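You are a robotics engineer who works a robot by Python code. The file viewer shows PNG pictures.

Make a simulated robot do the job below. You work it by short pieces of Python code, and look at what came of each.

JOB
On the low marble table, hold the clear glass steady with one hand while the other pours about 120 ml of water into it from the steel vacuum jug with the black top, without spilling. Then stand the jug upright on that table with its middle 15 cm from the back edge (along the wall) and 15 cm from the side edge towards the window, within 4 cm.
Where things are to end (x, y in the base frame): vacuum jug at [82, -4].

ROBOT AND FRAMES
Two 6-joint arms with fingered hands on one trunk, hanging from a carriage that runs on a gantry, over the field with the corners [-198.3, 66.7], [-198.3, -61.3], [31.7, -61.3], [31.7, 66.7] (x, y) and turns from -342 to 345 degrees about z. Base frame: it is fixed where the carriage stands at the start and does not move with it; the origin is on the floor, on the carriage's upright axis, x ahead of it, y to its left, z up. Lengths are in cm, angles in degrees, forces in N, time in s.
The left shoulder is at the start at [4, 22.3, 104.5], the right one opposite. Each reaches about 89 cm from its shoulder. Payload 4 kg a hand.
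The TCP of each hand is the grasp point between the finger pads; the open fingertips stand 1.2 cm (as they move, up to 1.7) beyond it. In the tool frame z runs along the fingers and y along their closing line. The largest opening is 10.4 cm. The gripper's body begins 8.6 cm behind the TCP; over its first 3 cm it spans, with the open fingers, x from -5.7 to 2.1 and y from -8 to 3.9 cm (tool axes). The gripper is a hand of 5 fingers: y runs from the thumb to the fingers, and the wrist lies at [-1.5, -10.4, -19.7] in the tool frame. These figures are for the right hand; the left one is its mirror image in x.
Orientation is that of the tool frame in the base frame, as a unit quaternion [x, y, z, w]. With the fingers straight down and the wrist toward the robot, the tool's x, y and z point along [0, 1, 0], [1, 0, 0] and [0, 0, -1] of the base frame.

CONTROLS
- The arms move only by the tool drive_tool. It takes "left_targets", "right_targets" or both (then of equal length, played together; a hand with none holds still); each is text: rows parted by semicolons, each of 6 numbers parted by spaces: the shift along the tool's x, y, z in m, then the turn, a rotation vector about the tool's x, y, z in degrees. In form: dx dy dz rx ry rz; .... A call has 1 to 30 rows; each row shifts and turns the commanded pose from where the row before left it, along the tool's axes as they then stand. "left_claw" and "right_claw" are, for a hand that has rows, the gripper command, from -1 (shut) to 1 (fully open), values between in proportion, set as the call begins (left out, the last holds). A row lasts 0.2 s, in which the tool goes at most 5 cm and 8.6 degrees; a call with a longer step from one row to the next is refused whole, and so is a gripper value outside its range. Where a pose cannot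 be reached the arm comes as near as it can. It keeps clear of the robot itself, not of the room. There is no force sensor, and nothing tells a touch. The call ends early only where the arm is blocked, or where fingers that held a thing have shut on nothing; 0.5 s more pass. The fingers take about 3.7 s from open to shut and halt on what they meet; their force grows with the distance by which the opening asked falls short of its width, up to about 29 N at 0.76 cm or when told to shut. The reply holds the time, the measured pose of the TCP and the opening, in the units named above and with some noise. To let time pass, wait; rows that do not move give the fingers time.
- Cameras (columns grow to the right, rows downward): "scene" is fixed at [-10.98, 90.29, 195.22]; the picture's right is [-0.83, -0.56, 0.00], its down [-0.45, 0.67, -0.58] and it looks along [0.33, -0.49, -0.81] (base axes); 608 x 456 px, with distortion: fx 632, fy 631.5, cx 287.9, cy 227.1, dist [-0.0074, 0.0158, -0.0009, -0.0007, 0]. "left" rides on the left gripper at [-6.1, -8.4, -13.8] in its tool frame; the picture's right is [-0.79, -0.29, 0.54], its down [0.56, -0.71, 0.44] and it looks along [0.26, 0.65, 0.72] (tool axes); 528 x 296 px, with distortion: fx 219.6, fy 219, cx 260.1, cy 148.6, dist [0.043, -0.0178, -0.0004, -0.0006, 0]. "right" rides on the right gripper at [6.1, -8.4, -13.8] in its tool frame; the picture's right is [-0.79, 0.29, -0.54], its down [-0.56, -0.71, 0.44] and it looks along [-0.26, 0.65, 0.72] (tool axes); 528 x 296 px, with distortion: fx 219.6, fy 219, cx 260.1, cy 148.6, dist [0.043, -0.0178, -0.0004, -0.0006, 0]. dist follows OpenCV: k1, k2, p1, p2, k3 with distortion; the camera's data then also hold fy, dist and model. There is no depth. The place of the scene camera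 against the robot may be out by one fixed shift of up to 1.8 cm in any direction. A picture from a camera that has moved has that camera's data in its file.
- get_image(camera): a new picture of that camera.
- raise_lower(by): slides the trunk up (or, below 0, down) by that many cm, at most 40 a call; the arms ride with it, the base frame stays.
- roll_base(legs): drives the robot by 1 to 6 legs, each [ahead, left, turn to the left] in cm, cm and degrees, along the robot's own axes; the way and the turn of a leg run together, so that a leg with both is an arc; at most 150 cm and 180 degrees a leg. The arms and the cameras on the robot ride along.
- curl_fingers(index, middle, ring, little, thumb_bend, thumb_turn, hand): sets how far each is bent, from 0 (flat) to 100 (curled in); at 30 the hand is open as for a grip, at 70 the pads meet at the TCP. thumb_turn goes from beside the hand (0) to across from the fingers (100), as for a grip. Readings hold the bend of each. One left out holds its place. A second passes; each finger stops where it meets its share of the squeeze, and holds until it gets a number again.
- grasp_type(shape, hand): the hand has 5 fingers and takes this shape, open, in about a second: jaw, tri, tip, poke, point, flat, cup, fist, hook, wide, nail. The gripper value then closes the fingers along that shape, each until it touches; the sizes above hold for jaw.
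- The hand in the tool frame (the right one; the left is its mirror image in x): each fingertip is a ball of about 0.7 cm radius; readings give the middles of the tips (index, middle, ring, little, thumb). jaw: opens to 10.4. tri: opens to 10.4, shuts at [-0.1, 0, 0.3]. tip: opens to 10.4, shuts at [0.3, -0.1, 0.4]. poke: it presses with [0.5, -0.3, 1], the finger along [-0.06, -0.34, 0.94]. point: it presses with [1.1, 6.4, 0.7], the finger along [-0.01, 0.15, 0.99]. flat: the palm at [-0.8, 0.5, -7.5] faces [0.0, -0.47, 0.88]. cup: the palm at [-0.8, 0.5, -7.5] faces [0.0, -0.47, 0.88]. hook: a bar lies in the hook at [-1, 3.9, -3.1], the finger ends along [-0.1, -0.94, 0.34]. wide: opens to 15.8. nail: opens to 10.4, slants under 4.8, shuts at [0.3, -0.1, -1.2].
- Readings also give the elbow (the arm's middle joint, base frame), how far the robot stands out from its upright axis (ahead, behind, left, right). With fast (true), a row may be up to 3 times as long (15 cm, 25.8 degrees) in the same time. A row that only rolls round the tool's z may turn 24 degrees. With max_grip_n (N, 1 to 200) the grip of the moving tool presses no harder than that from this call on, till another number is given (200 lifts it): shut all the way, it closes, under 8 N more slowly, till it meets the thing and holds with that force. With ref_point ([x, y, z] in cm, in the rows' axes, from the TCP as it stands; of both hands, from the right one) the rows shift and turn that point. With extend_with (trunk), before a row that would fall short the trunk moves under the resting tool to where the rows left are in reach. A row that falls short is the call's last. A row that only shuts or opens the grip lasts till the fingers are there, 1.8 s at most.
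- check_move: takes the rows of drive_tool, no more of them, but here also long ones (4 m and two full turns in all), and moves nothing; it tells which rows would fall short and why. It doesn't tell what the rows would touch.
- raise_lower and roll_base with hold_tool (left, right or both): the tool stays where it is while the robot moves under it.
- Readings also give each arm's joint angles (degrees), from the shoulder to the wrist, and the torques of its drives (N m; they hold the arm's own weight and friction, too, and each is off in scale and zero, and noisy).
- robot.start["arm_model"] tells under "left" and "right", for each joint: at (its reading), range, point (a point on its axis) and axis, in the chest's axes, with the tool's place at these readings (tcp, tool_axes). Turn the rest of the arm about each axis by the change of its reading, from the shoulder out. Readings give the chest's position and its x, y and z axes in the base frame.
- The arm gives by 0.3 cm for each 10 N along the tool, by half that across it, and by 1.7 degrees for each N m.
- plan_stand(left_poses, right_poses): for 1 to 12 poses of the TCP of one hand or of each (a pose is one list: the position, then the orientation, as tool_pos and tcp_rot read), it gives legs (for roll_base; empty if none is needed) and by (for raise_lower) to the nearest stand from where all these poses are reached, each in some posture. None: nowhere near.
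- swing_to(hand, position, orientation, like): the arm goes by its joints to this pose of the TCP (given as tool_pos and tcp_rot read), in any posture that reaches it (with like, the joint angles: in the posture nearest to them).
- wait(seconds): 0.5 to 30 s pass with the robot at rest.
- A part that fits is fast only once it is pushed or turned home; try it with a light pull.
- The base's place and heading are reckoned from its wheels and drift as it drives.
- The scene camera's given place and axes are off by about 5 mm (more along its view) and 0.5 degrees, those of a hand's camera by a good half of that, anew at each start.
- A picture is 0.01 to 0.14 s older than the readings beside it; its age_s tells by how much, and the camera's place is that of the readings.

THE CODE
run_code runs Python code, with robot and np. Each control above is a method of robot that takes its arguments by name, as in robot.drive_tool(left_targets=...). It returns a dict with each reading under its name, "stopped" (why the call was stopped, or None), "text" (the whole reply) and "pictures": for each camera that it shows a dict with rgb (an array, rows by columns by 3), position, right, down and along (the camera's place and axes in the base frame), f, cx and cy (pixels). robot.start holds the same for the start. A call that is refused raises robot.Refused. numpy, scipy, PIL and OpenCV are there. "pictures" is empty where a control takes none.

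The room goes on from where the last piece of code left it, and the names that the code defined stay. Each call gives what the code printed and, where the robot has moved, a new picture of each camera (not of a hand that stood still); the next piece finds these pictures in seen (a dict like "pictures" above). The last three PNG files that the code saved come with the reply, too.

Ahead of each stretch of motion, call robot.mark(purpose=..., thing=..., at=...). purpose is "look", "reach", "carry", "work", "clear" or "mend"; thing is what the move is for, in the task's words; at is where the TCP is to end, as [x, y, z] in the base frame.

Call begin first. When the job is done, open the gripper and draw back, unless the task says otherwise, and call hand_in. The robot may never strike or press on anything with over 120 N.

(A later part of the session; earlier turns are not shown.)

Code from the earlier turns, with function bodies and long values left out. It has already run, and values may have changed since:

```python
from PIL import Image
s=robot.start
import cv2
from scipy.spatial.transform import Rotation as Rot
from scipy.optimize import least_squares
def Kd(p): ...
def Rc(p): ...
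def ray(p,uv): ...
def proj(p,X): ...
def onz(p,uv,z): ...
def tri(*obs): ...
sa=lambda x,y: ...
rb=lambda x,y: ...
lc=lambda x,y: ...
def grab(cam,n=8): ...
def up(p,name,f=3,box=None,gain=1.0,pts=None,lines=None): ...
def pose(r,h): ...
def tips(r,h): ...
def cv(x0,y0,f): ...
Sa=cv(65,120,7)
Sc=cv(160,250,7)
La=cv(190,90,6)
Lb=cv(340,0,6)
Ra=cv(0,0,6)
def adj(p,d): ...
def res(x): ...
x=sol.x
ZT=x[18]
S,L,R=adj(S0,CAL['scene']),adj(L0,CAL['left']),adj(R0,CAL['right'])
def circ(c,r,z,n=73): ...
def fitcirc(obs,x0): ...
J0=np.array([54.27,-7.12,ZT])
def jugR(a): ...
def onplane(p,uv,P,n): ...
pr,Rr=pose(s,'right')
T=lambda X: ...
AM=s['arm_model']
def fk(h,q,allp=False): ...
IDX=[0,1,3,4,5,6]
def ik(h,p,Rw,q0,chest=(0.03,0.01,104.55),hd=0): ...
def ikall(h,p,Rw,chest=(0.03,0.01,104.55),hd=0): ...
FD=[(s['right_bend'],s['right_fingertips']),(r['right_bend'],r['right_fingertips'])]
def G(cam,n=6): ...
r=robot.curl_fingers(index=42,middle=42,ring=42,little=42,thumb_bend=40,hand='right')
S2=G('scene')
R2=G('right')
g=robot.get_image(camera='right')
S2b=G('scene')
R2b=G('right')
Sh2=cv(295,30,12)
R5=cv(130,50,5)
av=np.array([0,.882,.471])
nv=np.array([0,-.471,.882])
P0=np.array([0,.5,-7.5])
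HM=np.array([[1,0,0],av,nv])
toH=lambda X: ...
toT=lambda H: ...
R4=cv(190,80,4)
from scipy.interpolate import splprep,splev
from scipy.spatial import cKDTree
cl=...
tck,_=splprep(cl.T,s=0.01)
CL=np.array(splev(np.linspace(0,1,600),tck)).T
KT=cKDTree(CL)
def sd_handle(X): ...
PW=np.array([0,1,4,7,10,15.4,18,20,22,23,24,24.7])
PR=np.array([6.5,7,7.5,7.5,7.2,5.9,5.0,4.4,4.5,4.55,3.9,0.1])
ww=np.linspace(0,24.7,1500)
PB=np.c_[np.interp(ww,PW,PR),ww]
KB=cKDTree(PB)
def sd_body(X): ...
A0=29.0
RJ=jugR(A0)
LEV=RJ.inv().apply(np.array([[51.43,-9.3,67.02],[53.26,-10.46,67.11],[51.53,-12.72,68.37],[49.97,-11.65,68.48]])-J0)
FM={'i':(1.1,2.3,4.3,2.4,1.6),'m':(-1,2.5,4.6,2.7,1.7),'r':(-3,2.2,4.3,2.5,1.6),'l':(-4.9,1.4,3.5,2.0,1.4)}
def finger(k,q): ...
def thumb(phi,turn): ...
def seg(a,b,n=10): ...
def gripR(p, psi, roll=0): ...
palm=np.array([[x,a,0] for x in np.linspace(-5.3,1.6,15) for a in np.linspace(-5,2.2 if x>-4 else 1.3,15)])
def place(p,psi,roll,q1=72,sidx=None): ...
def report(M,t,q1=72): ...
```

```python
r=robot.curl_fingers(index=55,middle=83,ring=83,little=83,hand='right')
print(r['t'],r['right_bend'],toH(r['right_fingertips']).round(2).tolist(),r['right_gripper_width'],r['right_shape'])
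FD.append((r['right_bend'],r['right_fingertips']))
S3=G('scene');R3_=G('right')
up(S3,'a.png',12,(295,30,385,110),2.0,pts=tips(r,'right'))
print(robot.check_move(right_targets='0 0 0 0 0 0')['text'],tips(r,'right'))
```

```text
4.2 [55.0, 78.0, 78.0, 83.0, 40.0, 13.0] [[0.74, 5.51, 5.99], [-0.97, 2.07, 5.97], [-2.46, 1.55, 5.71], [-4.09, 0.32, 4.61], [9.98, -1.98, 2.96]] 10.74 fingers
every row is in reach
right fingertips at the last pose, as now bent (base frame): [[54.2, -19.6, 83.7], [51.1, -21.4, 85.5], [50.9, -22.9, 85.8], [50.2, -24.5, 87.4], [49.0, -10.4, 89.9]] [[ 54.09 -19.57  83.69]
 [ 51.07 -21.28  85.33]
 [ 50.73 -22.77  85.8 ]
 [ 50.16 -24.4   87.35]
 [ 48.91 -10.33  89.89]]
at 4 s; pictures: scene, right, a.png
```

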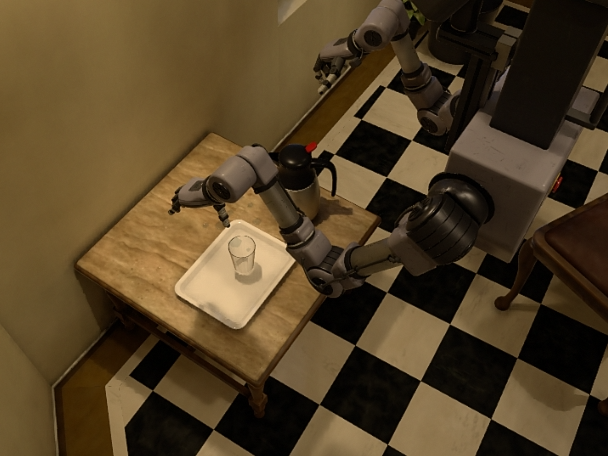

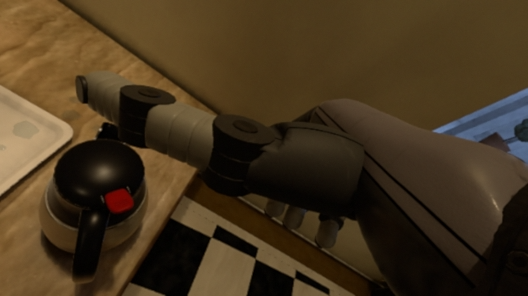

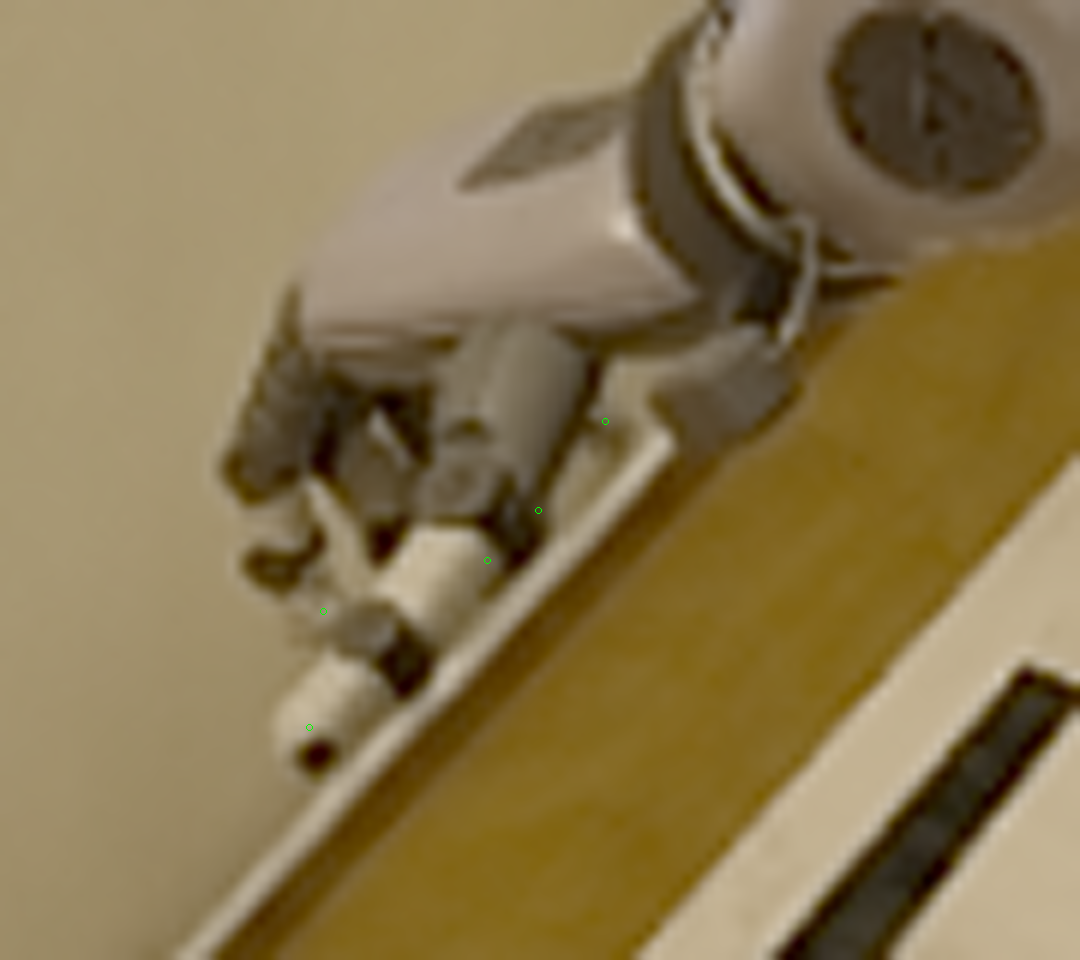

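```python
for u in[(248,482),(275,572)]: print(toH(T(onplane(S3,Sh2(*u),pr+Rr.apply([1.6,0,0]),Rr.apply([1,0,0])))))
print(toH(T(tri((S3,Sh2(460,485)),(R3_,(246,125)))[0])),toH(T(tri((S3,Sh2(365,632)),(R3_,(148,93)))[0])))
up(R3_,'a.png',10,(240,160,370,270),2.2,pts=tips(r,'right'))
def mkgrip(p,Ah,wm,gap=0,psi=90):
    # tool pose in the jug frame: palm tangent to the handle, middle finger's loop (N=3.2) at height wm
    M=gripR(p,psi,0);xh,ah,nh=M.T
    C3=np.c_[CL[:,0],0*CL[:,0],CL[:,1]]
    t=np.array([-11.5,Ah,21.])
    for i in range(10):
        h=(C3-t)@M;m=(h[:,0]>-5.5)&(h[:,0]<2)
        t=t+nh*(h[m,2].min()-.55-gap)
        t=t+xh*(wm-(t+M@[-1,Ah,3.2])[2])
    Rt=M@HM
    return t-Rt@P0,Rot.from_matrix(Rt),M,t
def comp(a,b): return a[0]+a[1].apply(b[0]),a[1]*b[1]
def inv(a): return -a[1].inv().apply(a[0]),a[1].inv()
GR=mkgrip(15,1.2,19.6)
print(GR[3],((LEV-GR[3])@GR[2]))
GL=np.array([54.38,18.58]);ZR=53.6
LIP=np.array([7.6,0,22.0])
def jugpour(al,tau,lip):
    Rj_=jugR(al)*Rot.from_euler('y',tau,degrees=True);return np.array(lip)-Rj_.apply(LIP),Rj_
def lgrip(beta,pitch,zz,depth=1.0):
    Rl=jugR(beta)*Rot.from_euler('y',pitch,degrees=True)*Rot.from_matrix(np.array([[0,0,-1],[0,1,0],[1,0,0]],float).T)
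    return np.r_[GL,zz]+Rl.apply([0,0,depth]),Rl
def margin(h,q):
    rg=np.array(AM[h]['range']);return np.minimum(q-rg[:,0],rg[:,1]-q)[IDX].min()
poses={'grasp':comp((J0,RJ),GR[:2]),'place':comp((np.array([81.5,-3.8,ZT]),jugR(55)),GR[:2])}
for tau in(30,60,90): poses['p%d'%tau]=comp(jugpour(90,tau,[54.4,18,57 if tau>50 else 66]),GR[:2])
for ch in[(0,0,104.5),(0,12,104.5),(5,15,98),(0,20,95)]:
    print(ch)
    for k,P in poses.items(): print(' ',k,[q.round(0).tolist() for q in ikall('right',*P,chest=ch)])
    print('  L',[q.round(0).tolist() for q in ikall('left',*lgrip(-65,20,50),chest=ch)])
```

```text
[1.6  5.21 2.23]
[1.6  5.53 4.45]
[ 5.36 -3.97  0.27] [ 8.43 -2.9   1.7 ]
[-10.53   1.2   21.39] [[4.55 1.73 6.01]
 [4.9  3.63 6.99]
 [5.44 4.77 4.15]
 [5.33 3.08 3.3 ]]
(0, 0, 104.5)
  grasp []
  place []
  p30 []
  p60 []
  p90 []
  L [[4.0, 9.0, 0.0, 73.0, 90.0, -28.0, -10.0], [7.0, 5.0, 0.0, 48.0, -56.0, 33.0, 126.0]]
(0, 12, 104.5)
  grasp [[-11.0, -16.0, 0.0, 105.0, 90.0, 34.0, -29.0], [-9.0, -11.0, 0.0, 81.0, -115.0, -40.0, -172.0]]
  place []
  p30 [[1.0, -4.0, 0.0, 102.0, -152.0, 36.0, -165.0]]
  p60 []
  p90 []
  L [[3.0, -6.0, 0.0, 74.0, 72.0, -24.0, -7.0], [6.0, -8.0, 0.0, 50.0, -59.0, 26.0, 119.0]]
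(5, 15, 98)
  grasp [[-19.0, -12.0, 0.0, 101.0, -103.0, -34.0, 171.0], [-21.0, -11.0, 0.0, 125.0, 110.0, 36.0, -46.0]]
  place [[27.0, 6.0, 0.0, 68.0, 147.0, 14.0, -65.0], [28.0, 4.0, 0.0, 49.0, -125.0, -10.0, -154.0]]
  p30 [[-3.0, 4.0, 0.0, 121.0, -155.0, 48.0, -151.0]]
  p60 []
  p90 []
  L [[-9.0, -16.0, 0.0, 96.0, 47.0, -31.0, 10.0], [-8.0, -10.0, 0.0, 75.0, -88.0, 23.0, 147.0]]
(0, 20, 95)
  grasp [[-10.0, -5.0, 0.0, 101.0, -84.0, -36.0, 157.0], [-11.0, 4.0, 0.0, 123.0, 126.0, 47.0, -50.0]]
  place [[38.0, 11.0, 0.0, 52.0, 157.0, 8.0, -72.0], [40.0, 10.0, 0.0, 38.0, -147.0, -6.0, -128.0]]
  p30 [[8.0, -14.0, 0.0, 123.0, 12.0, -63.0, 24.0], [8.0, 16.0, 0.0, 114.0, -148.0, 50.0, -144.0]]
  p60 []
  p90 []
  L [[0.0, -15.0, 0.0, 71.0, -101.0, 20.0, 157.0]]
at 4 s; pictures: a.png
```

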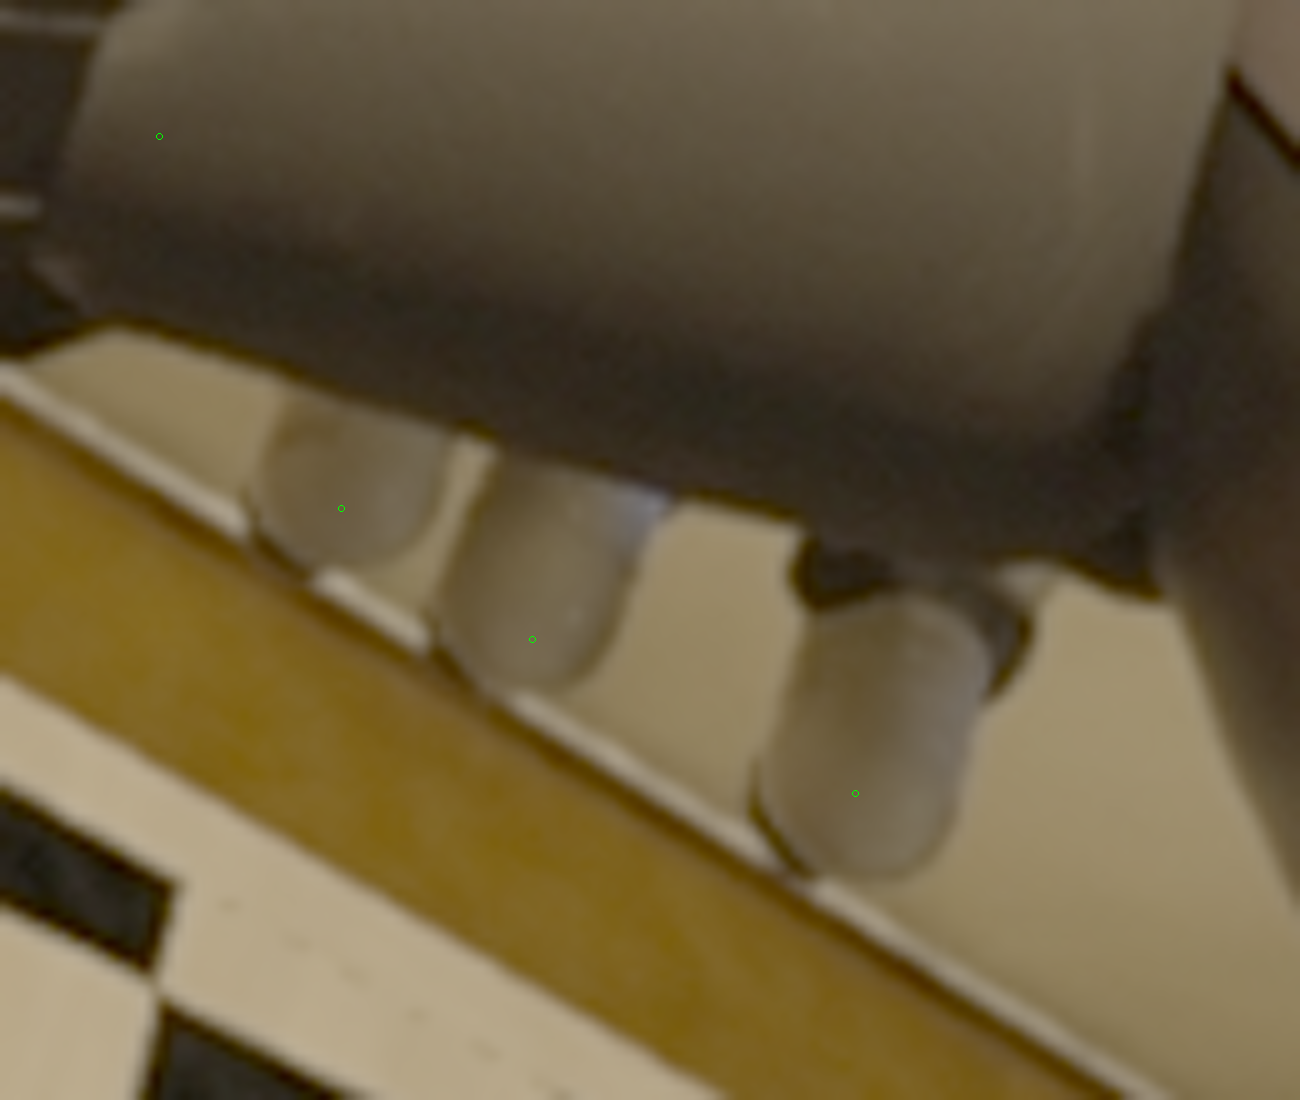

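```python
import time
def rod(a,t):
    c,s_=np.cos(t),np.sin(t);x,y,z=a;C=1-c
    return np.array([[c+x*x*C,x*y*C-z*s_,x*z*C+y*s_],[y*x*C+z*s_,c+y*y*C,y*z*C-x*s_],[z*x*C-y*s_,z*y*C+x*s_,c+z*z*C]])
KM={h:(np.array(AM[h]['point'])[IDX],np.array([np.array(a)/np.linalg.norm(a) for a in np.array(AM[h]['axis'])[IDX]]),np.array(AM[h]['at'])[IDX],np.array(AM[h]['tcp']),Rot.from_matrix(np.array(AM[h]['tool_axes']).T).as_matrix(),np.array(AM[h]['range'])[IDX]) for h in AM}
def fkj(h,q):
    Pp,Ax,at,tcp,R0_,rg=KM[h];Rt=np.eye(3);t=np.zeros(3);P=[];A=[]
    for i in range(6):
        P.append(Rt@Pp[i]+t);A.append(Rt@Ax[i])
        Ri=rod(Ax[i],np.radians(q[i]-at[i]));t=Rt@(Pp[i]-Ri@Pp[i])+t;Rt=Rt@Ri
    return Rt@tcp+t,Rt@R0_,np.array(P),np.array(A)
def ik2(h,P,q,st,it=25):
    Rh=rod((0,0,1),-np.radians(st[3]));p=Rh@(P[0]-np.array(st[:3]));Rm=Rh@P[1].as_matrix();q=np.array(q,float)
    for i in range(it):
        a,b,Pj,A=fkj(h,q);e=np.r_[p-a,20*cv2.Rodrigues(Rm@b.T)[0][:,0]]
        J=np.r_[np.cross(A,a-Pj).T,20*A.T]
        if np.linalg.norm(e)<.02: break
        d=np.degrees(np.linalg.solve(J.T@J+.3*np.eye(6),J.T@e));m=np.abs(d).max()
        q=q+d*min(1,25/m)
    return q,np.linalg.norm(e),np.linalg.svd(J,compute_uv=False)[-1]
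def mg(h,q): rg=KM[h][5];return np.minimum(q-rg[:,0],rg[:,1]-q).min()
def interp(P,Q,n):
    rv=(P[1].inv()*Q[1]).as_rotvec()
    return [(P[0]+(Q[0]-P[0])*t,P[1]*Rot.from_rotvec(rv*t)) for t in np.arange(1,n+1)/n]
def track(h,path,q,st):
    qs=[];m=99;sv=99
    for P in path:
        q,e,s_=ik2(h,P,q,st);qs.append(q)
        if e>.1: return -99,0,qs
        m=min(m,mg(h,q));sv=min(sv,s_)
        if m<-5: break
    return m,sv,qs
seeds=[[10,0,90,0,-40,0],[10,0,90,0,40,0],[10,0,90,110,40,-60],[10,0,90,-100,-40,150],[10,0,90,-120,40,-140],[10,0,90,-100,40,100],[10,0,90,100,-40,-60]]
def sols(h,P,st):
    out=[]
    for sd in seeds:
        q,e,_=ik2(h,P,sd,st,40);q=(q+180)%360-180
        if e<.1 and mg(h,q)>0 and not any(np.abs(q-o).max()<2 for o in out): out.append(q)
    return out
def pourpath(al): return [comp(jugpour(al,tau,[54.4,18.3,max(56.5,47+21.5*np.cos(np.radians(tau)))]),GR[:2]) for tau in range(30,96,8)]
t0=time.time();out=[]
for al in(30,50,70,90,110):
    pp=pourpath(al)
    for hd in(-40,-20,0,20):
        for by in(15,28,40):
            for bx in (-5,8):
              for bz in(92,104.5):
                st=(bx,by,bz,hd)
                for q in sols('right',pp[-1],st):
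                    m,sv,qs=track('right',pp[::-1],q,st)
                    if m>0: out.append((round(m),round(sv,1),al,st,qs[-1].round().tolist(),qs[0].round().tolist()))
print(time.time()-t0,len(out))
for o in sorted(out,key=lambda o:-o[0])[:45]: print(o)
print(onz(S,(532,237),45),onz(S,(607,300),45),onz(S,(607,195),45),onplane(S,(510,260),np.array([-9.4,0,0]),np.array([1,0,0])))
```

```text
7.064652442932129 37
(24, np.float64(6.2), 50, (-5, 40, 104.5, 20), [-33.0, 35.0, 117.0, -47.0, -56.0, 139.0], [8.0, 1.0, 96.0, -61.0, -77.0, 48.0])
(23, np.float64(3.0), 110, (-5, 28, 104.5, 20), [-7.0, 48.0, 103.0, 72.0, -21.0, 22.0], [-0.0, -0.0, 114.0, -11.0, -47.0, -10.0])
(22, np.float64(8.3), 30, (-5, 40, 104.5, 20), [-22.0, 9.0, 117.0, -61.0, -68.0, 126.0], [16.0, -1.0, 84.0, -68.0, -93.0, 59.0])
(19, np.float64(6.0), 110, (-5, 40, 104.5, 0), [26.0, 28.0, 75.0, 83.0, -54.0, -12.0], [11.0, -4.0, 104.0, 11.0, -50.0, -35.0])
(18, np.float64(7.2), 110, (-5, 40, 92, 0), [29.0, 33.0, 90.0, 76.0, -59.0, 9.0], [21.0, -5.0, 115.0, 7.0, -71.0, -31.0])
(17, np.float64(7.4), 110, (8, 40, 104.5, -20), [25.0, 12.0, 62.0, -97.0, 64.0, 144.0], [2.0, -6.0, 105.0, -147.0, 52.0, 118.0])
(17, np.float64(2.6), 110, (-5, 28, 92, 20), [-13.0, 67.0, 114.0, 49.0, -15.0, 63.0], [11.0, -0.0, 127.0, -9.0, -72.0, -15.0])
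(16, np.float64(4.7), 110, (8, 40, 104.5, 0), [-3.0, 44.0, 104.0, 93.0, -37.0, -3.0], [-9.0, -6.0, 128.0, 11.0, -54.0, -38.0])
(15, np.float64(5.3), 110, (-5, 40, 104.5, 0), [29.0, 27.0, 48.0, -81.0, 55.0, 138.0], [12.0, 17.0, 95.0, -149.0, 41.0, 145.0])
(13, np.float64(7.2), 30, (8, 40, 104.5, 20), [-45.0, -1.0, 128.0, -75.0, -60.0, 137.0], [-3.0, -10.0, 107.0, -77.0, -91.0, 55.0])
(13, np.float64(3.5), 90, (-5, 28, 104.5, 20), [-19.0, 37.0, 108.0, -7.0, -18.0, 92.0], [2.0, -10.0, 106.0, -42.0, -48.0, 13.0])
(13, np.float64(0.6), 110, (-5, 40, 104.5, 20), [-12.0, 69.0, 83.0, 151.0, -24.0, -39.0], [-12.0, 30.0, 115.0, -2.0, -39.0, 13.0])
(11, np.float64(6.6), 30, (-5, 28, 104.5, 20), [-16.0, -9.0, 133.0, 113.0, 69.0, -80.0], [21.0, -12.0, 96.0, 100.0, 98.0, -137.0])
(11, np.float64(7.0), 110, (-5, 40, 92, 0), [31.0, 34.0, 65.0, -89.0, 58.0, 161.0], [22.0, 22.0, 108.0, -151.0, 61.0, 156.0])
(10, np.float64(6.7), 50, (-5, 28, 104.5, 20), [-20.0, 26.0, 134.0, 144.0, 70.0, -72.0], [12.0, -10.0, 108.0, 112.0, 82.0, -149.0])
(9, np.float64(7.3), 30, (-5, 40, 92, 20), [-12.0, 10.0, 135.0, -53.0, -84.0, 101.0], [25.0, -1.0, 95.0, -70.0, -101.0, 40.0])
(9, np.float64(5.8), 30, (-5, 40, 104.5, 20), [-23.0, 34.0, 135.0, 140.0, 91.0, -58.0], [15.0, 8.0, 106.0, 119.0, 103.0, -139.0])
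(9, np.float64(4.6), 70, (-5, 28, 104.5, 20), [-22.0, 22.0, 115.0, -36.0, -36.0, 109.0], [7.0, -14.0, 96.0, -66.0, -59.0, 36.0])
(9, np.float64(5.5), 90, (-5, 40, 104.5, 0), [8.0, 26.0, 98.0, 52.0, -35.0, 23.0], [11.0, -14.0, 99.0, -23.0, -43.0, -12.0])
(8, np.float64(6.0), 50, (-5, 28, 104.5, 20), [-19.0, 0.0, 116.0, -59.0, -48.0, 111.0], [14.0, -15.0, 85.0, -78.0, -76.0, 53.0])
(8, np.float64(5.3), 50, (8, 40, 104.5, 20), [-58.0, 35.0, 127.0, -64.0, -59.0, 156.0], [-12.0, -10.0, 117.0, -70.0, -73.0, 45.0])
(7, np.float64(8.6), 110, (8, 40, 92, -20), [30.0, 16.0, 78.0, -102.0, 70.0, 165.0], [13.0, -7.0, 119.0, -155.0, 73.0, 132.0])
(6, np.float64(7.2), 90, (-5, 40, 92, 0), [13.0, 33.0, 111.0, 45.0, -47.0, 41.0], [21.0, -17.0, 111.0, -22.0, -64.0, -20.0])
(6, np.float64(5.5), 110, (-5, 40, 92, -20), [53.0, 6.0, 38.0, -106.0, 65.0, 147.0], [30.0, -11.0, 91.0, -158.0, 62.0, 129.0])
(5, np.float64(7.8), 30, (-5, 28, 104.5, 20), [-15.0, -17.0, 110.0, -84.0, -59.0, 122.0], [24.0, -14.0, 70.0, -80.0, -95.0, 66.0])
(5, np.float64(4.0), 110, (8, 40, 104.5, 0), [0.0, 39.0, 80.0, -68.0, 44.0, 145.0], [-9.0, 28.0, 120.0, -155.0, 41.0, 164.0])
(4, np.float64(7.2), 30, (-5, 40, 104.5, 0), [-9.0, -1.0, 125.0, 132.0, 60.0, -89.0], [25.0, -19.0, 88.0, 101.0, 82.0, -140.0])
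(4, np.float64(7.2), 50, (-5, 28, 92, 20), [-8.0, -5.0, 135.0, -46.0, -65.0, 80.0], [23.0, -19.0, 97.0, -78.0, -83.0, 33.0])
(4, np.float64(6.1), 70, (-5, 40, 104.5, 0), [-2.0, 15.0, 107.0, 4.0, -32.0, 59.0], [13.0, -19.0, 89.0, -58.0, -45.0, 22.0])
(4, np.float64(3.6), 70, (-5, 28, 92, 20), [-17.0, 35.0, 135.0, -19.0, -59.0, 101.0], [17.0, -19.0, 109.0, -62.0, -70.0, 14.0])
(3, np.float64(5.2), 50, (-5, 40, 104.5, 0), [-7.0, -0.0, 109.0, -37.0, -36.0, 85.0], [18.0, -20.0, 77.0, -78.0, -60.0, 46.0])
(3, np.float64(4.0), 110, (8, 40, 92, 0), [-3.0, 62.0, 118.0, 89.0, -31.0, 21.0], [5.0, -9.0, 141.0, 6.0, -80.0, -35.0])
(2, np.float64(5.8), 30, (-5, 40, 104.5, 0), [-7.0, -15.0, 105.0, -72.0, -45.0, 108.0], [27.0, -21.0, 62.0, -84.0, -79.0, 64.0])
(2, np.float64(8.3), 50, (-5, 40, 104.5, 0), [-7.0, 26.0, 120.0, 162.0, 51.0, -88.0], [16.0, -14.0, 101.0, 119.0, 67.0, -157.0])
(1, np.float64(5.6), 50, (-5, 40, 104.5, 20), [-34.0, 66.0, 131.0, 156.0, 76.0, -34.0], [6.0, 16.0, 115.0, 136.0, 91.0, -144.0])
(0, np.float64(5.6), 30, (-5, 40, 92, 0), [1.0, 1.0, 139.0, 140.0, 78.0, -106.0], [31.0, -23.0, 100.0, 99.0, 87.0, -158.0])
(0, np.float64(4.6), 90, (8, 40, 104.5, 0), [-20.0, 40.0, 118.0, 39.0, -19.0, 46.0], [-10.0, -23.0, 123.0, -18.0, -44.0, -27.0])
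[ -9.82 -34.78  45.  ] [-34.28 -26.17  45.  ] [-22.99 -62.16  45.  ] [ -9.4   66.93 163.79]
at 4 s; pictures: none, as the robot has not moved
```

```python
t0=time.time();out=[]
PPs={al:[comp(jugpour(al,tau,[54.4,18.3,max(56.5,47+21.5*np.cos(np.radians(tau)))]),GR[:2]) for tau in range(90,25,-10)] for al in(50,65,80,95,110,125)}
LG={(b,pt):lgrip(b,pt,50) for b in(-50,-70,-90,-110) for pt in(15,30)}
for hd in(-30,-15,0,15,30):
  for by in(-5,5,15,25,35,45):
    for bx in(-18,-9,0,9):
      for bz in(95,104.5,114):
        st=(bx,by,bz,hd)
        lat=jugR(-hd).apply([54.4-bx,18.6-by,0])
        if not -14<lat[1]<18: continue
        bl=(-9,)
        for k,P in LG.items():
            q,e,sv=ik2('left',P,[10,0,70,60,-30,0],st,30)
            if e<.1 and sv>2.5: bl=max(bl,(round(mg('left',q)),k,q.round().tolist()))
        if bl[0]<4: continue
        for al,pp in PPs.items():
            q,e,_=ik2('right',pp[0],[15,-10,90,-40,-50,10],st,30)
            if e>.1 or mg('right',q)<0: continue
            m,sv,qs=track('right',pp,q,st)
            if m>0: out.append((round(m),round(float(sv),1),al,st,qs[-1].round().tolist(),qs[0].round().tolist(),bl))
print(time.time()-t0,len(out))
for o in sorted(out,key=lambda o:-min(o[0],o[-1][0],o[1]*4))[:40]: print(o)
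```

```text
7.873497009277344 11
(10, 7.5, 110, (0, 45, 95, -15), [39.0, 17.0, 77.0, 73.0, -70.0, -6.0], [22.0, -13.0, 110.0, 16.0, -72.0, -43.0], (7, (-110, 15), [27.0, -16.0, 53.0, 67.0, -47.0, -10.0]))
(18, 3.7, 125, (0, 45, 95, -15), [57.0, 13.0, 45.0, 78.0, -82.0, -27.0], [26.0, -5.0, 106.0, 36.0, -78.0, -49.0], (7, (-110, 15), [27.0, -16.0, 53.0, 67.0, -47.0, -10.0]))
(14, 7.4, 110, (9, 45, 104.5, -15), [19.0, 23.0, 88.0, 83.0, -64.0, -12.0], [2.0, -9.0, 119.0, 24.0, -63.0, -49.0], (7, (-110, 15), [21.0, -16.0, 42.0, 83.0, -43.0, -33.0]))
(23, 6.5, 125, (9, 45, 104.5, -15), [34.0, 19.0, 67.0, 85.0, -80.0, -26.0], [6.0, 0.0, 116.0, 42.0, -69.0, -55.0], (7, (-110, 15), [21.0, -16.0, 42.0, 83.0, -43.0, -33.0]))
(4, 1.0, 125, (9, 45, 104.5, -30), [58.0, 0.0, 28.0, 73.0, -82.0, -45.0], [15.0, -19.0, 102.0, 35.0, -79.0, -71.0], (16, (-110, 15), [9.0, -7.0, 64.0, 85.0, -38.0, -21.0]))
(6, 7.6, 125, (-9, 15, 95, 15), [31.0, 18.0, 88.0, 62.0, -60.0, 8.0], [23.0, -17.0, 104.0, -1.0, -63.0, -33.0], (4, (-70, 15), [28.0, -19.0, 50.0, 67.0, -34.0, -10.0]))
(3, 6.3, 95, (9, 45, 104.5, -15), [6.0, 25.0, 104.0, 70.0, -48.0, 5.0], [-1.0, -20.0, 119.0, 4.0, -55.0, -43.0], (7, (-110, 15), [21.0, -16.0, 42.0, 83.0, -43.0, -33.0]))
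(3, 6.6, 125, (-9, 25, 95, 0), [46.0, 9.0, 66.0, 67.0, -68.0, -9.0], [28.0, -20.0, 98.0, 10.0, -66.0, -44.0], (12, (-90, 15), [32.0, -11.0, 47.0, 74.0, -44.0, -11.0]))
(2, 4.5, 125, (0, 35, 104.5, -15), [46.0, 4.0, 50.0, 73.0, -73.0, -31.0], [16.0, -21.0, 99.0, 25.0, -66.0, -63.0], (15, (-90, 15), [16.0, -8.0, 54.0, 91.0, -32.0, -28.0]))
(1, 7.9, 95, (0, 45, 95, -15), [26.0, 17.0, 96.0, 59.0, -60.0, 13.0], [19.0, -22.0, 109.0, -4.0, -64.0, -36.0], (7, (-110, 15), [27.0, -16.0, 53.0, 67.0, -47.0, -10.0]))
(0, 7.1, 125, (9, 25, 114, 0), [9.0, 13.0, 89.0, 77.0, -58.0, -21.0], [-10.0, -23.0, 112.0, 23.0, -49.0, -67.0], (11, (-90, 30), [11.0, -12.0, 48.0, 77.0, -36.0, -39.0]))
at 4 s; pictures: none, as the robot has not moved
```

```python
from scipy.optimize import differential_evolution
def ppath(al,taus): return [comp(jugpour(al,tau,[54.4,18.3,max(56.5,47+21.5*np.cos(np.radians(tau)))]),GR[:2]) for tau in taus]
def evalst(v,full=False):
    st=v[:4];al,be,pt=v[4:]
    ql,e,sv=ik2('left',lgrip(be,pt,50),[15,0,70,70,-40,-10],st,30)
    if e>.1: return 100+e
    ml=min(mg('left',ql),sv*4)
    q=np.array([15,-10,100,0,-60,-30.]);m=99;qs=[]
    for P in ppath(al,(92,75,58,42)):
        q,e,sv=ik2('right',P,q,st,30);qs.append(q.round().tolist())
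        if e>.1: return 60+e
        m=min(m,mg('right',q),sv*3.5)
    if full: print(np.round(v,1),'L',ql.round(),round(ml),'R',qs,round(m))
    return -min(m,ml)
t0=time.time()
for bnds in([(-15,25),(0,55),(86,115),(-30,30),(60,140),(-140,-50),(10,35)],[(-15,25),(0,40),(86,115),(-.1,.1),(60,130),(-130,-50),(10,35)],[(-15,25),(0,25),(86,115),(-20,20),(60,125),(-120,-50),(10,35)],[(-15,25),(0,45),(104.4,104.6),(-20,20),(60,110),(-130,-50),(10,35)]):
    so=differential_evolution(evalst,bnds,maxiter=25,popsize=10,seed=1,polish=False);evalst(so.x,True)
    st=so.x[:4]
    print('  grasp',[q.round().tolist() for q in sols('right',poses['grasp'],st)],time.time()-t0)
```

```text
[  20.4   40.8  110.6  -24.7  139.6 -137.8   22.3] L [ 13.  -9.  49.  74. -62. -36.] 14 R [[-5.0, -9.0, 118.0, 51.0, -83.0, -80.0], [6.0, -3.0, 105.0, 59.0, -86.0, -65.0], [16.0, 1.0, 90.0, 66.0, -89.0, -54.0], [25.0, 3.0, 77.0, 73.0, -94.0, -43.0]] 14
  grasp [[-15.0, 16.0, 96.0, 97.0, 14.0, -3.0], [-12.0, 21.0, 75.0, -139.0, -21.0, -120.0]] 14.405132532119751
[  -6.1   29.8   87.4   -0.1  129.  -114.9   14.5] L [ 43. -13.  41.  70. -67.  -9.] 10 R [[31.0, -13.0, 111.0, 17.0, -83.0, -42.0], [35.0, -1.0, 103.0, 35.0, -81.0, -25.0], [40.0, 8.0, 92.0, 51.0, -78.0, -15.0], [45.0, 13.0, 82.0, 64.0, -78.0, -6.0]] 10
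  grasp [[3.0, 10.0, 102.0, -54.0, -44.0, 137.0], [2.0, 30.0, 119.0, 149.0, 60.0, -49.0]] 27.67401623725891
[-12.5  24.7  87.4   5.6 121.3 -93.   15.1] L [ 44. -16.  39.  68. -48.  -6.] 7 R [[36.0, -15.0, 100.0, 3.0, -72.0, -35.0], [38.0, -3.0, 95.0, 22.0, -72.0, -20.0], [41.0, 7.0, 88.0, 39.0, -71.0, -8.0], [45.0, 13.0, 81.0, 54.0, -70.0, 0.0]] 8
  grasp [[9.0, 8.0, 95.0, -60.0, -47.0, 141.0], [8.0, 24.0, 113.0, 143.0, 62.0, -51.0]] 41.190871477127075
[  16.3   43.9  104.4  -16.1  109.2 -128.1   10.5] L [ 20. -14.  41.  80. -62. -33.] 9 R [[-10.0, -14.0, 131.0, 23.0, -65.0, -55.0], [-5.0, 5.0, 125.0, 39.0, -62.0, -32.0], [-1.0, 19.0, 117.0, 57.0, -58.0, -18.0], [3.0, 27.0, 110.0, 75.0, -57.0, -10.0]] 9
  grasp [[-19.0, 33.0, 105.0, 124.0, 29.0, -13.0], [-17.0, 29.0, 82.0, -104.0, -24.0, -145.0]] 54.30132031440735
at 4 s; pictures: none, as the robot has not moved
```

```python
up(S,'a.png',5,(0,300,160,456),1.6)
for u in[(52,387),(55,455),(110,328)]: print(onz(S,u,0),onz(S,u,7))
def carry(al,n=8):
    a=(J0+[0,0,4],RJ);b=jugpour(al,0,[54.4,18.3,69]);b=(b[0]-jugR(al).apply([9,0,0]),b[1]);c=jugpour(al,42,[54.4,18.3,63])
    return [comp(P,GR[:2]) for P in interp(a,b,n)+interp(b,c,3)]
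def evalst2(v,full=False,seed=None):
    st=v[:4];al,be,pt,ap=v[4:]
    ql,e,sv=ik2('left',lgrip(be,pt,50),[15,0,70,70,-40,-10],st,30)
    if e>.1: return 100+e
    ml=min(mg('left',ql),sv*4)
    q=np.array([15,-10,100,20,-60,-30.]);m=99;qs=[]
    cp=carry(al,6)
    for i,P in enumerate(ppath(al,(92,66))+cp[::-1]+[poses['grasp']]):
        q0=q;q,e,sv=ik2('right',P,q,st,30);qs.append((q,sv))
        if e>.1: return 60+e
        m=min(m,mg('right',q),sv*3.5)
    q=qs[5][0]
    for P in interp(cp[5],comp((np.array([81.5,-3.8,ZT]),jugR(ap)),GR[:2]),3):
        q,e,sv=ik2('right',P,q,st,30);qs.append((q,sv))
        if e>.1: return 20+e
        m=min(m,mg('right',q),sv*4)
    if full:
        print(np.round(v,1),'L',ql.round(),round(ml),'R',round(m))
        for q,sv in qs: print('   ',q.round(),round(sv,1))
    return -min(m,ml)
t0=time.time()
so=differential_evolution(evalst2,[(-10,28),(15,50),(86,112),(-25,20),(90,140),(-140,-70),(10,30),(10,120)],maxiter=30,popsize=8,seed=1,polish=False);evalst2(so.x,True)
print(time.time()-t0)
```

```text
[96.91 69.36 -0.  ] [93.07 70.13  7.  ]
[80.3  84.08  0.  ] [77.06 84.32  7.  ]
[95.95 43.42  0.  ] [92.15 45.12  7.  ]
[   6.8   26.5   96.2    6.3  139.3 -120.    13.9   86.7] L [ 25. -16.  54.  66. -77. -16.] 7 R 7
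    [  4. -11. 135.  26. -82. -49.] 6.2
    [ 10.  14. 121.  54. -73. -20.] 7.8
    [ 18.  25. 108.  77. -71.  -5.] 8.7
    [ 24.  28.  94.  89. -73.  -3.] 8.5
    [ 31.  28.  76.  98. -77.  -4.] 7.1
    [ 44.  26.  46. 102. -85. -10.] 3.7
    [ 18.  37.  80. 111. -57.   3.] 6.5
    [ -2.  47. 102. 108. -25.  15.] 3.1
    [-17.  61. 112. 150.   7. -16.] 1.9
    [-28.  63. 125. 141.  38.  -7.] 6.0
    [-31.  56. 133. 141.  59. -14.] 6.6
    [-30.  32. 132. 128.  65. -24.] 6.9
    [ 38.  30.  50. 105. -69.  -9.] 4.0
    [ 35.  31.  52. 106. -51.  -7.] 3.9
    [ 35.  30.  51. 104. -34.  -5.] 2.9
34.21298170089722
at 4 s; pictures: a.png
```

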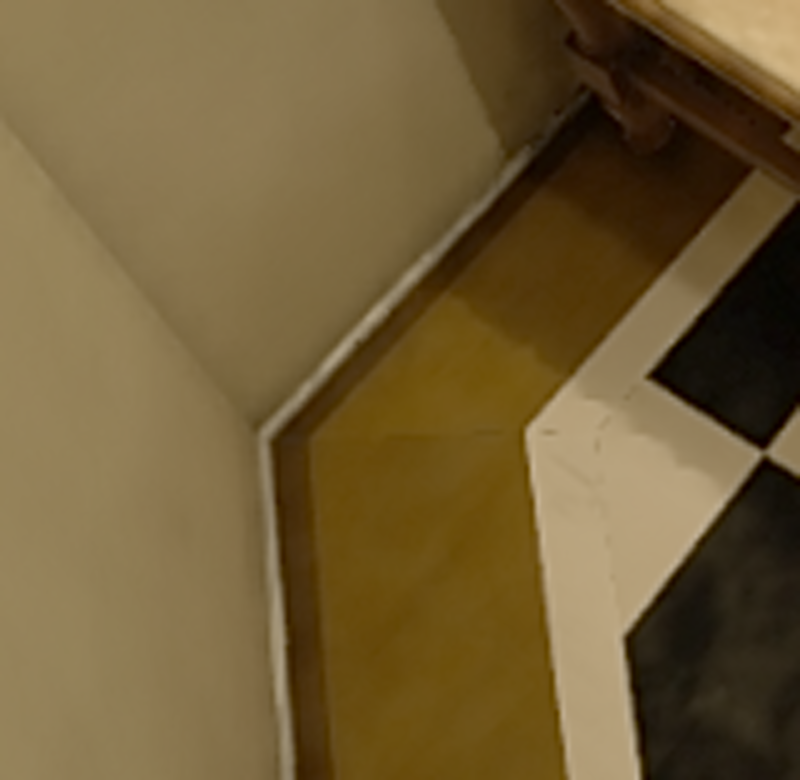

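```python
def carry(al,n=8):
    a=(J0+[0,0,4],RJ);c=jugpour(al,42,[54.4,18.3,63])
    out=[]
    for t in np.arange(0,n+1)/n:
        Rj_=jugR(A0+(al-A0)*t)*Rot.from_euler('y',42*max(0,(t-.45)/.55)**1.5,degrees=True)
        out.append(comp((a[0]+(c[0]-a[0])*t,Rj_),GR[:2]))
    return out
def evalst2(v,full=False):
    st=v[:4];al,be,pt,ap=v[4:]
    ql,e,sv=ik2('left',lgrip(be,pt,50),[15,0,70,70,-40,-10],st,30)
    if e>.1: return 100+e
    ml=min(mg('left',ql),sv*4)
    q=np.array([15,-10,100,20,-60,-30.]);m=99;qs=[]
    cp=carry(al,6)
    for i,P in enumerate(ppath(al,(88,64))+cp[::-1]+[poses['grasp']]):
        q0=q;q,e,sv=ik2('right',P,q,st,30);qs.append((q,sv))
        if e>.1: return 60+e
        m=min(m,mg('right',q),sv*2.5)
    q=qs[2][0]
    for P in interp(cp[-1],comp((np.array([81.5,-3.8,ZT]),jugR(ap)),GR[:2]),3):
        q,e,sv=ik2('right',P,q,st,30);qs.append((q,sv))
        if e>.1: return 20+e
        m=min(m,mg('right',q),sv*4)
    if full:
        print(np.round(v,1),'L',ql.round(),round(ml),'R',round(m))
        for q,sv in qs: print('   ',q.round(),round(sv,1))
    return -min(m,ml)
t0=time.time()
for b in([(-8,20),(20,48),(84,100),(-20,10),(95,130),(-130,-80),(12,30),(30,120)],):
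    so=differential_evolution(evalst2,b,maxiter=45,popsize=8,seed=2,polish=False);evalst2(so.x,True)
for v in([2,36,88,-6,115,-110,15,80],[0,33,87,0,118,-115,15,80],[5,40,88,-10,112,-115,15,80]): print(evalst2(np.array(v,float),True))
print(time.time()-t0)
```

```text
[   0.2   29.5   87.5    0.1  128.8 -128.7   12.3   75.6] L [ 40. -13.  46.  71. -81. -10.] 10 R 9
    [ 25. -14. 123.  18. -90. -38.] 7.3
    [ 28.   7. 112.  46. -82. -13.] 8.8
    [ 34.  17. 101.  66. -79.   3.] 9.5
    [ 32.  25.  98.  67. -65.  22.] 8.2
    [ 22.  33. 103.  64. -47.  44.] 6.4
    [  8.  37. 110.  40. -30.  76.] 5.7
    [ -1.  32. 115.  -1. -32. 109.] 6.8
    [ -5.  23. 118. -27. -42. 124.] 5.8
    [ -5.  12. 119. -48. -51. 130.] 6.4
    [ -8.  12. 113. -54. -46. 139.] 5.8
    [ 34.  22.  87.  69. -59.   8.] 7.3
    [ 39.  21.  70.  70. -42.  14.] 5.1
    [ 52.  20.  42.  77. -27.  11.] 2.2
24.223359048715025
23.10846032883372
24.691826050956188
50.67484951019287
at 4 s; pictures: none, as the robot has not moved
```

```python
for v in([3,30,87,0,125,-120,15,70],[3,30,86,0,120,-110,20,70]): print(evalst2(np.array(v,float),True))
def camfrom(p0,P_0,P):
    Tm=comp(P,inv(P_0));q=dict(p0)
    q['position']=Tm[0]+Tm[1].apply(p0['position'])
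    for k in('right','down','along'): q[k]=Tm[1].apply(p0[k])
    return q
def preview(cam,P,f,box):
    im=np.full(((box[3]-box[1])*f,(box[2]-box[0])*f,3),220,np.uint8)
    U=lambda X:((proj(cam,X)-box[:2])*f).astype(np.int32)
    for rr,z,c in((3.65,53.6,(0,0,0)),(2.66,43,(0,0,0)),(3.05,48.8,(0,0,255))): cv2.polylines(im,[U(circ(GL,rr,z))],True,c,1)
    ov=im.copy()
    caps=[([0,-2.8,-9.6],[0,-3.4,-4.7],1.6),([0,-3.4,-4.7],[0,-4.1,.3],1.0)]
    for xx in(-1,1,3,5.2): caps+=[([xx,3.1,-7.5],[xx,4.6,-3.4],.9),([xx,4.6,-3.4],[xx,4.1,.3],.75)]
    for xx in(-1,1,3,4.6): caps+=[([xx,3.1,-7.5],[xx,-4,-11.3],1.3)]
    for a,b,rr in caps:
        for X in P[0]+P[1].apply(seg(np.array(a),np.array(b),14)):
            cv2.circle(ov,tuple(int(k) for k in U(X)[0]),int(rr*cam['f']*f/((X-cam['position'])@cam['along'])),(90,90,90),-1)
    return cv2.resize((im*.35+ov*.65).astype(np.uint8),(400,400))
rows=[]
for pt,zz,dp in((15,50.3,1),(28,49.5,1),(20,51.3,1)):
    P=lgrip(-118,pt,zz,dp)
    rows.append(np.vstack([preview(camfrom(L,pose(s,'left'),P),P,2,(180,96,380,296)),preview(S,P,4,(190,215,290,315))]))
Image.fromarray(np.hstack(rows)).save('a.png')
for u in(Sc(105,275),Sc(535,555),Sa(1220,697)): print(onz(S,u,44.5))
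print(tri((S,Sa(1220,697)),(L,Lb(590,880)),(R,Ra(438,800))),tri((S,Sa(770,1190)),(L,La(698,760))))
```

```text
[   3.   30.   87.    0.  125. -120.   15.   70.] L [ 23. -18.  74.  60. -79.   1.] 5 R 5
    [ 22. -18. 130.  12. -93. -39.] 6.5
    [ 23.   8. 120.  42. -83.  -7.] 7.9
    [ 28.  21. 111.  64. -76.  10.] 8.9
    [ 25.  30. 108.  66. -61.  30.] 7.9
    [ 14.  39. 111.  61. -42.  53.] 6.0
    [ -0.  43. 115.  30. -25.  91.] 5.6
    [ -9.  39. 119. -10. -30. 125.] 4.6
    [-11.  29. 123. -30. -44. 132.] 5.1
    [-10.  15. 124. -47. -53. 132.] 6.3
    [-13.  15. 118. -53. -48. 141.] 5.8
    [ 27.  24.  99.  64. -55.  18.] 7.3
    [ 30.  22.  84.  58. -39.  28.] 5.4
    [ 39.  18.  63.  48. -23.  43.] 3.5
-4.572432537388593
[   3.   30.   86.    0.  120. -110.   20.   70.] L [ 16. -23.  87.  47. -75.   6.] 0 R 0
    [ 23. -23. 130.   4. -92. -40.] 6.5
    [ 22.   6. 124.  36. -84.  -4.] 7.4
    [ 26.  22. 116.  59. -75.  16.] 8.4
    [ 23.  32. 113.  61. -59.  37.] 7.7
    [ 11.  42. 115.  54. -40.  62.] 6.1
    [ -3.  45. 117.  21. -25. 101.] 5.6
    [-10.  41. 121. -13. -33. 130.] 4.2
    [-11.  29. 125. -29. -46. 131.] 5.1
    [ -9.  15. 125. -45. -55. 129.] 6.4
    [-12.  15. 120. -51. -49. 138.] 5.9
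    [ 25.  24. 103.  58. -55.  24.] 7.5
    [ 29.  22.  87.  53. -39.  33.] 5.7
    [ 39.  18.  64.  46. -24.  46.] 3.7
0.28329157757258727
[65.3  35.57 44.5 ]
[44.05 35.97 44.5 ]
[64.78  6.62 44.5 ]
(array([64.85,  6.7 , 44.68]), [0.14, 0.06, 0.2]) (array([65.28, 35.73, 44.47]), [0.09, 0.09])
at 4 s; pictures: a.png
```

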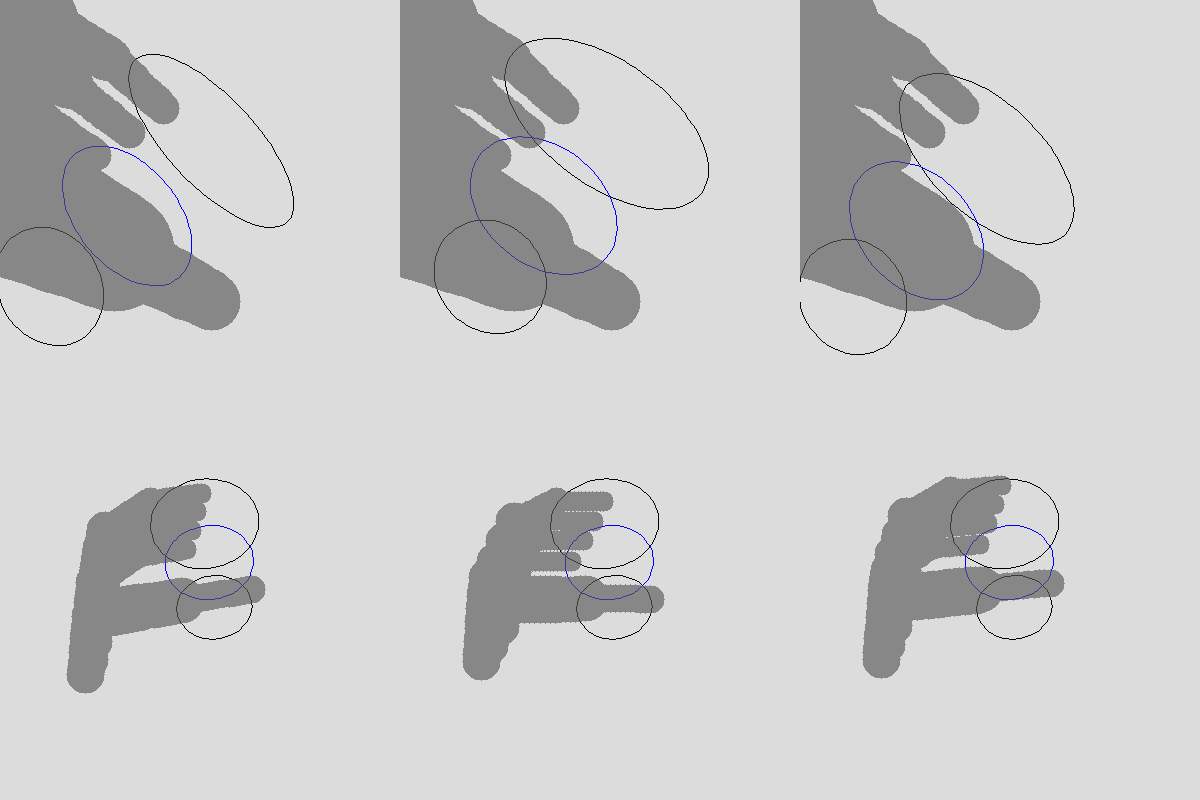

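```python
print(evalst2(np.array([0,29,87,0,127,-128,20,70],float),True))
robot.mark(purpose="reach",thing="vacuum jug",at=[51.5,8.7,84])
r=robot.roll_base(legs=[[0,29,0]])
print(r['text'])
print(toH(r['right_fingertips']).round(2).tolist())
```

```text
[   0.   29.   87.    0.  127. -128.   20.   70.] L [ 36. -15.  57.  62. -83.  -6.] 8 R 6
    [ 26. -17. 123.  14. -90. -39.] 7.4
    [ 28.   5. 113.  42. -82. -12.] 8.7
    [ 34.  16. 102.  63. -79.   5.] 9.5
    [ 32.  24. 100.  65. -65.  25.] 8.3
    [ 22.  32. 105.  61. -47.  46.] 6.6
    [  8.  36. 111.  37. -32.  78.] 6.0
    [ -0.  30. 116.  -1. -33. 108.] 7.1
    [ -4.  21. 119. -27. -43. 121.] 6.0
    [ -4.  10. 119. -48. -52. 127.] 6.4
    [ -7.  10. 114. -54. -46. 137.] 5.8
    [ 33.  20.  91.  64. -57.  12.] 7.4
    [ 36.  19.  76.  60. -39.  22.] 5.2
    [ 46.  16.  52.  54. -21.  34.] 2.8
-6.029593743115722
t: 6.8
left_tool_pos: [55.45, 56.52, 78.91]
left_tcp_rot: [0.708, 0.707, -0.001, 0.0]
left_gripper_width: 10.37
left_shape: jaw
left_bend: [30.0, 30.0, 30.0, 30.0, 30.0, 98.0]
left_fingertips: [[-1.14, 5.8, 0.28], [1.05, 5.92, 0.44], [3.12, 5.91, 0.01], [5.53, 5.47, -1.77], [-0.04, -5.84, 0.14]]
left_joint angles: [29.2, 3.5, 0.0, 112.9, 3.6, -105.1, 1.5]
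left_joint torques: [13.91, 3.04, -1.35, 5.66, -0.61, 0.65, -0.02]
left_elbow: [23.51, 52.38, 76.1]
right_tool_pos: [51.61, 7.63, 84.12]
right_tcp_rot: [0.708, 0.706, 0.0, 0.0]
right_gripper_width: 10.74
right_shape: fingers
right_bend: [55.0, 83.0, 83.0, 83.0, 40.0, 13.0]
right_fingertips: [[0.74, 2.54, 0.38], [-0.91, -1.28, -2.31], [-2.55, -1.38, -2.64], [-4.09, -1.39, -3.28], [9.98, -2.64, -5.82]]
right_joint angles: [33.7, 15.2, 0.0, 119.4, -163.2, 114.9, -171.8]
right_joint torques: [15.27, 3.2, 0.42, 4.11, 0.43, -0.69, 0.08]
right_elbow: [24.87, -3.62, 78.74]
trunk travel left (down, up): [-21.8, 58.2]
robot x, y, heading: [0.07, 28.27, -0.1]
stands out: [62.9, 9.4, 34.8, 37.5]
chest position: [0.1, 28.03, 104.54]
chest axes: [[1.0, -0.0015, 0.0], [0.0015, 1.0, -0.0003], [0.0, 0.0003, 1.0]]
[[0.74, 5.51, 5.99], [-0.91, 0.87, 5.42], [-2.55, 0.63, 5.17], [-4.09, 0.32, 4.61], [9.98, -1.98, 2.96]]
at 7 s; pictures: scene, right, left
```

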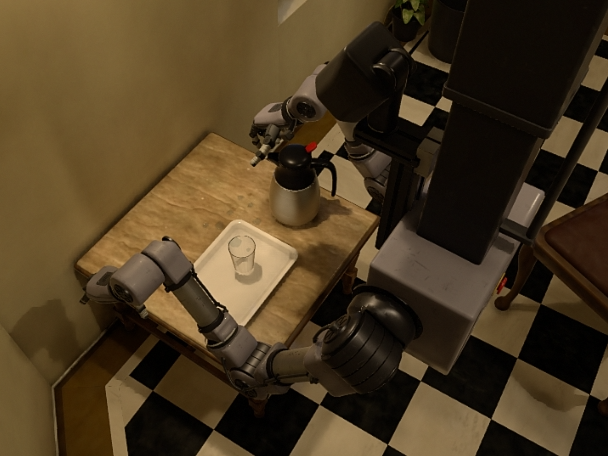

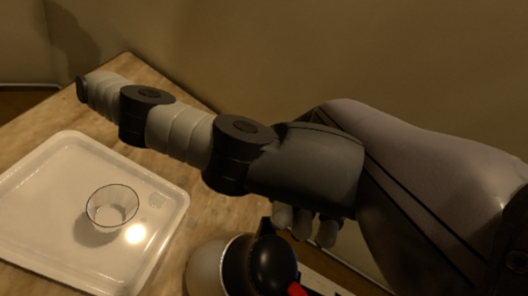

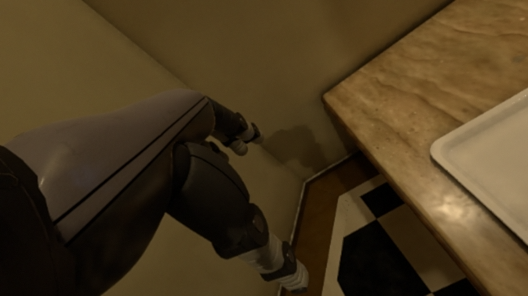

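```python
r1=r
S4=G('scene',12);R4_=G('right',10);L4=G('left',6)
JW=lambda X:J0+RJ.apply(X)
ln=[circ(J0,np.interp(z,PW,PR),ZT+z) for z in(0,7,15.4,23)]
up(S4,'a.png',11,(245,115,345,235),1.9,pts=np.r_[tips(r,'right'),[JW(LIP)]],lines=ln)
up(R4_,'b.png',6,(70,160,320,296),1.7,pts=np.r_[[JW(LIP)],JW(LEV),[x[-3:]]],lines=[circ(GL,3.65,53.57),circ(GL,2.66,43.0),circ(J0,5.9,58.22)])
up(S4,'c.png',16,(215,225,275,290),1.0)
```

```text
at 7 s; pictures: a.png, b.png, c.png
```

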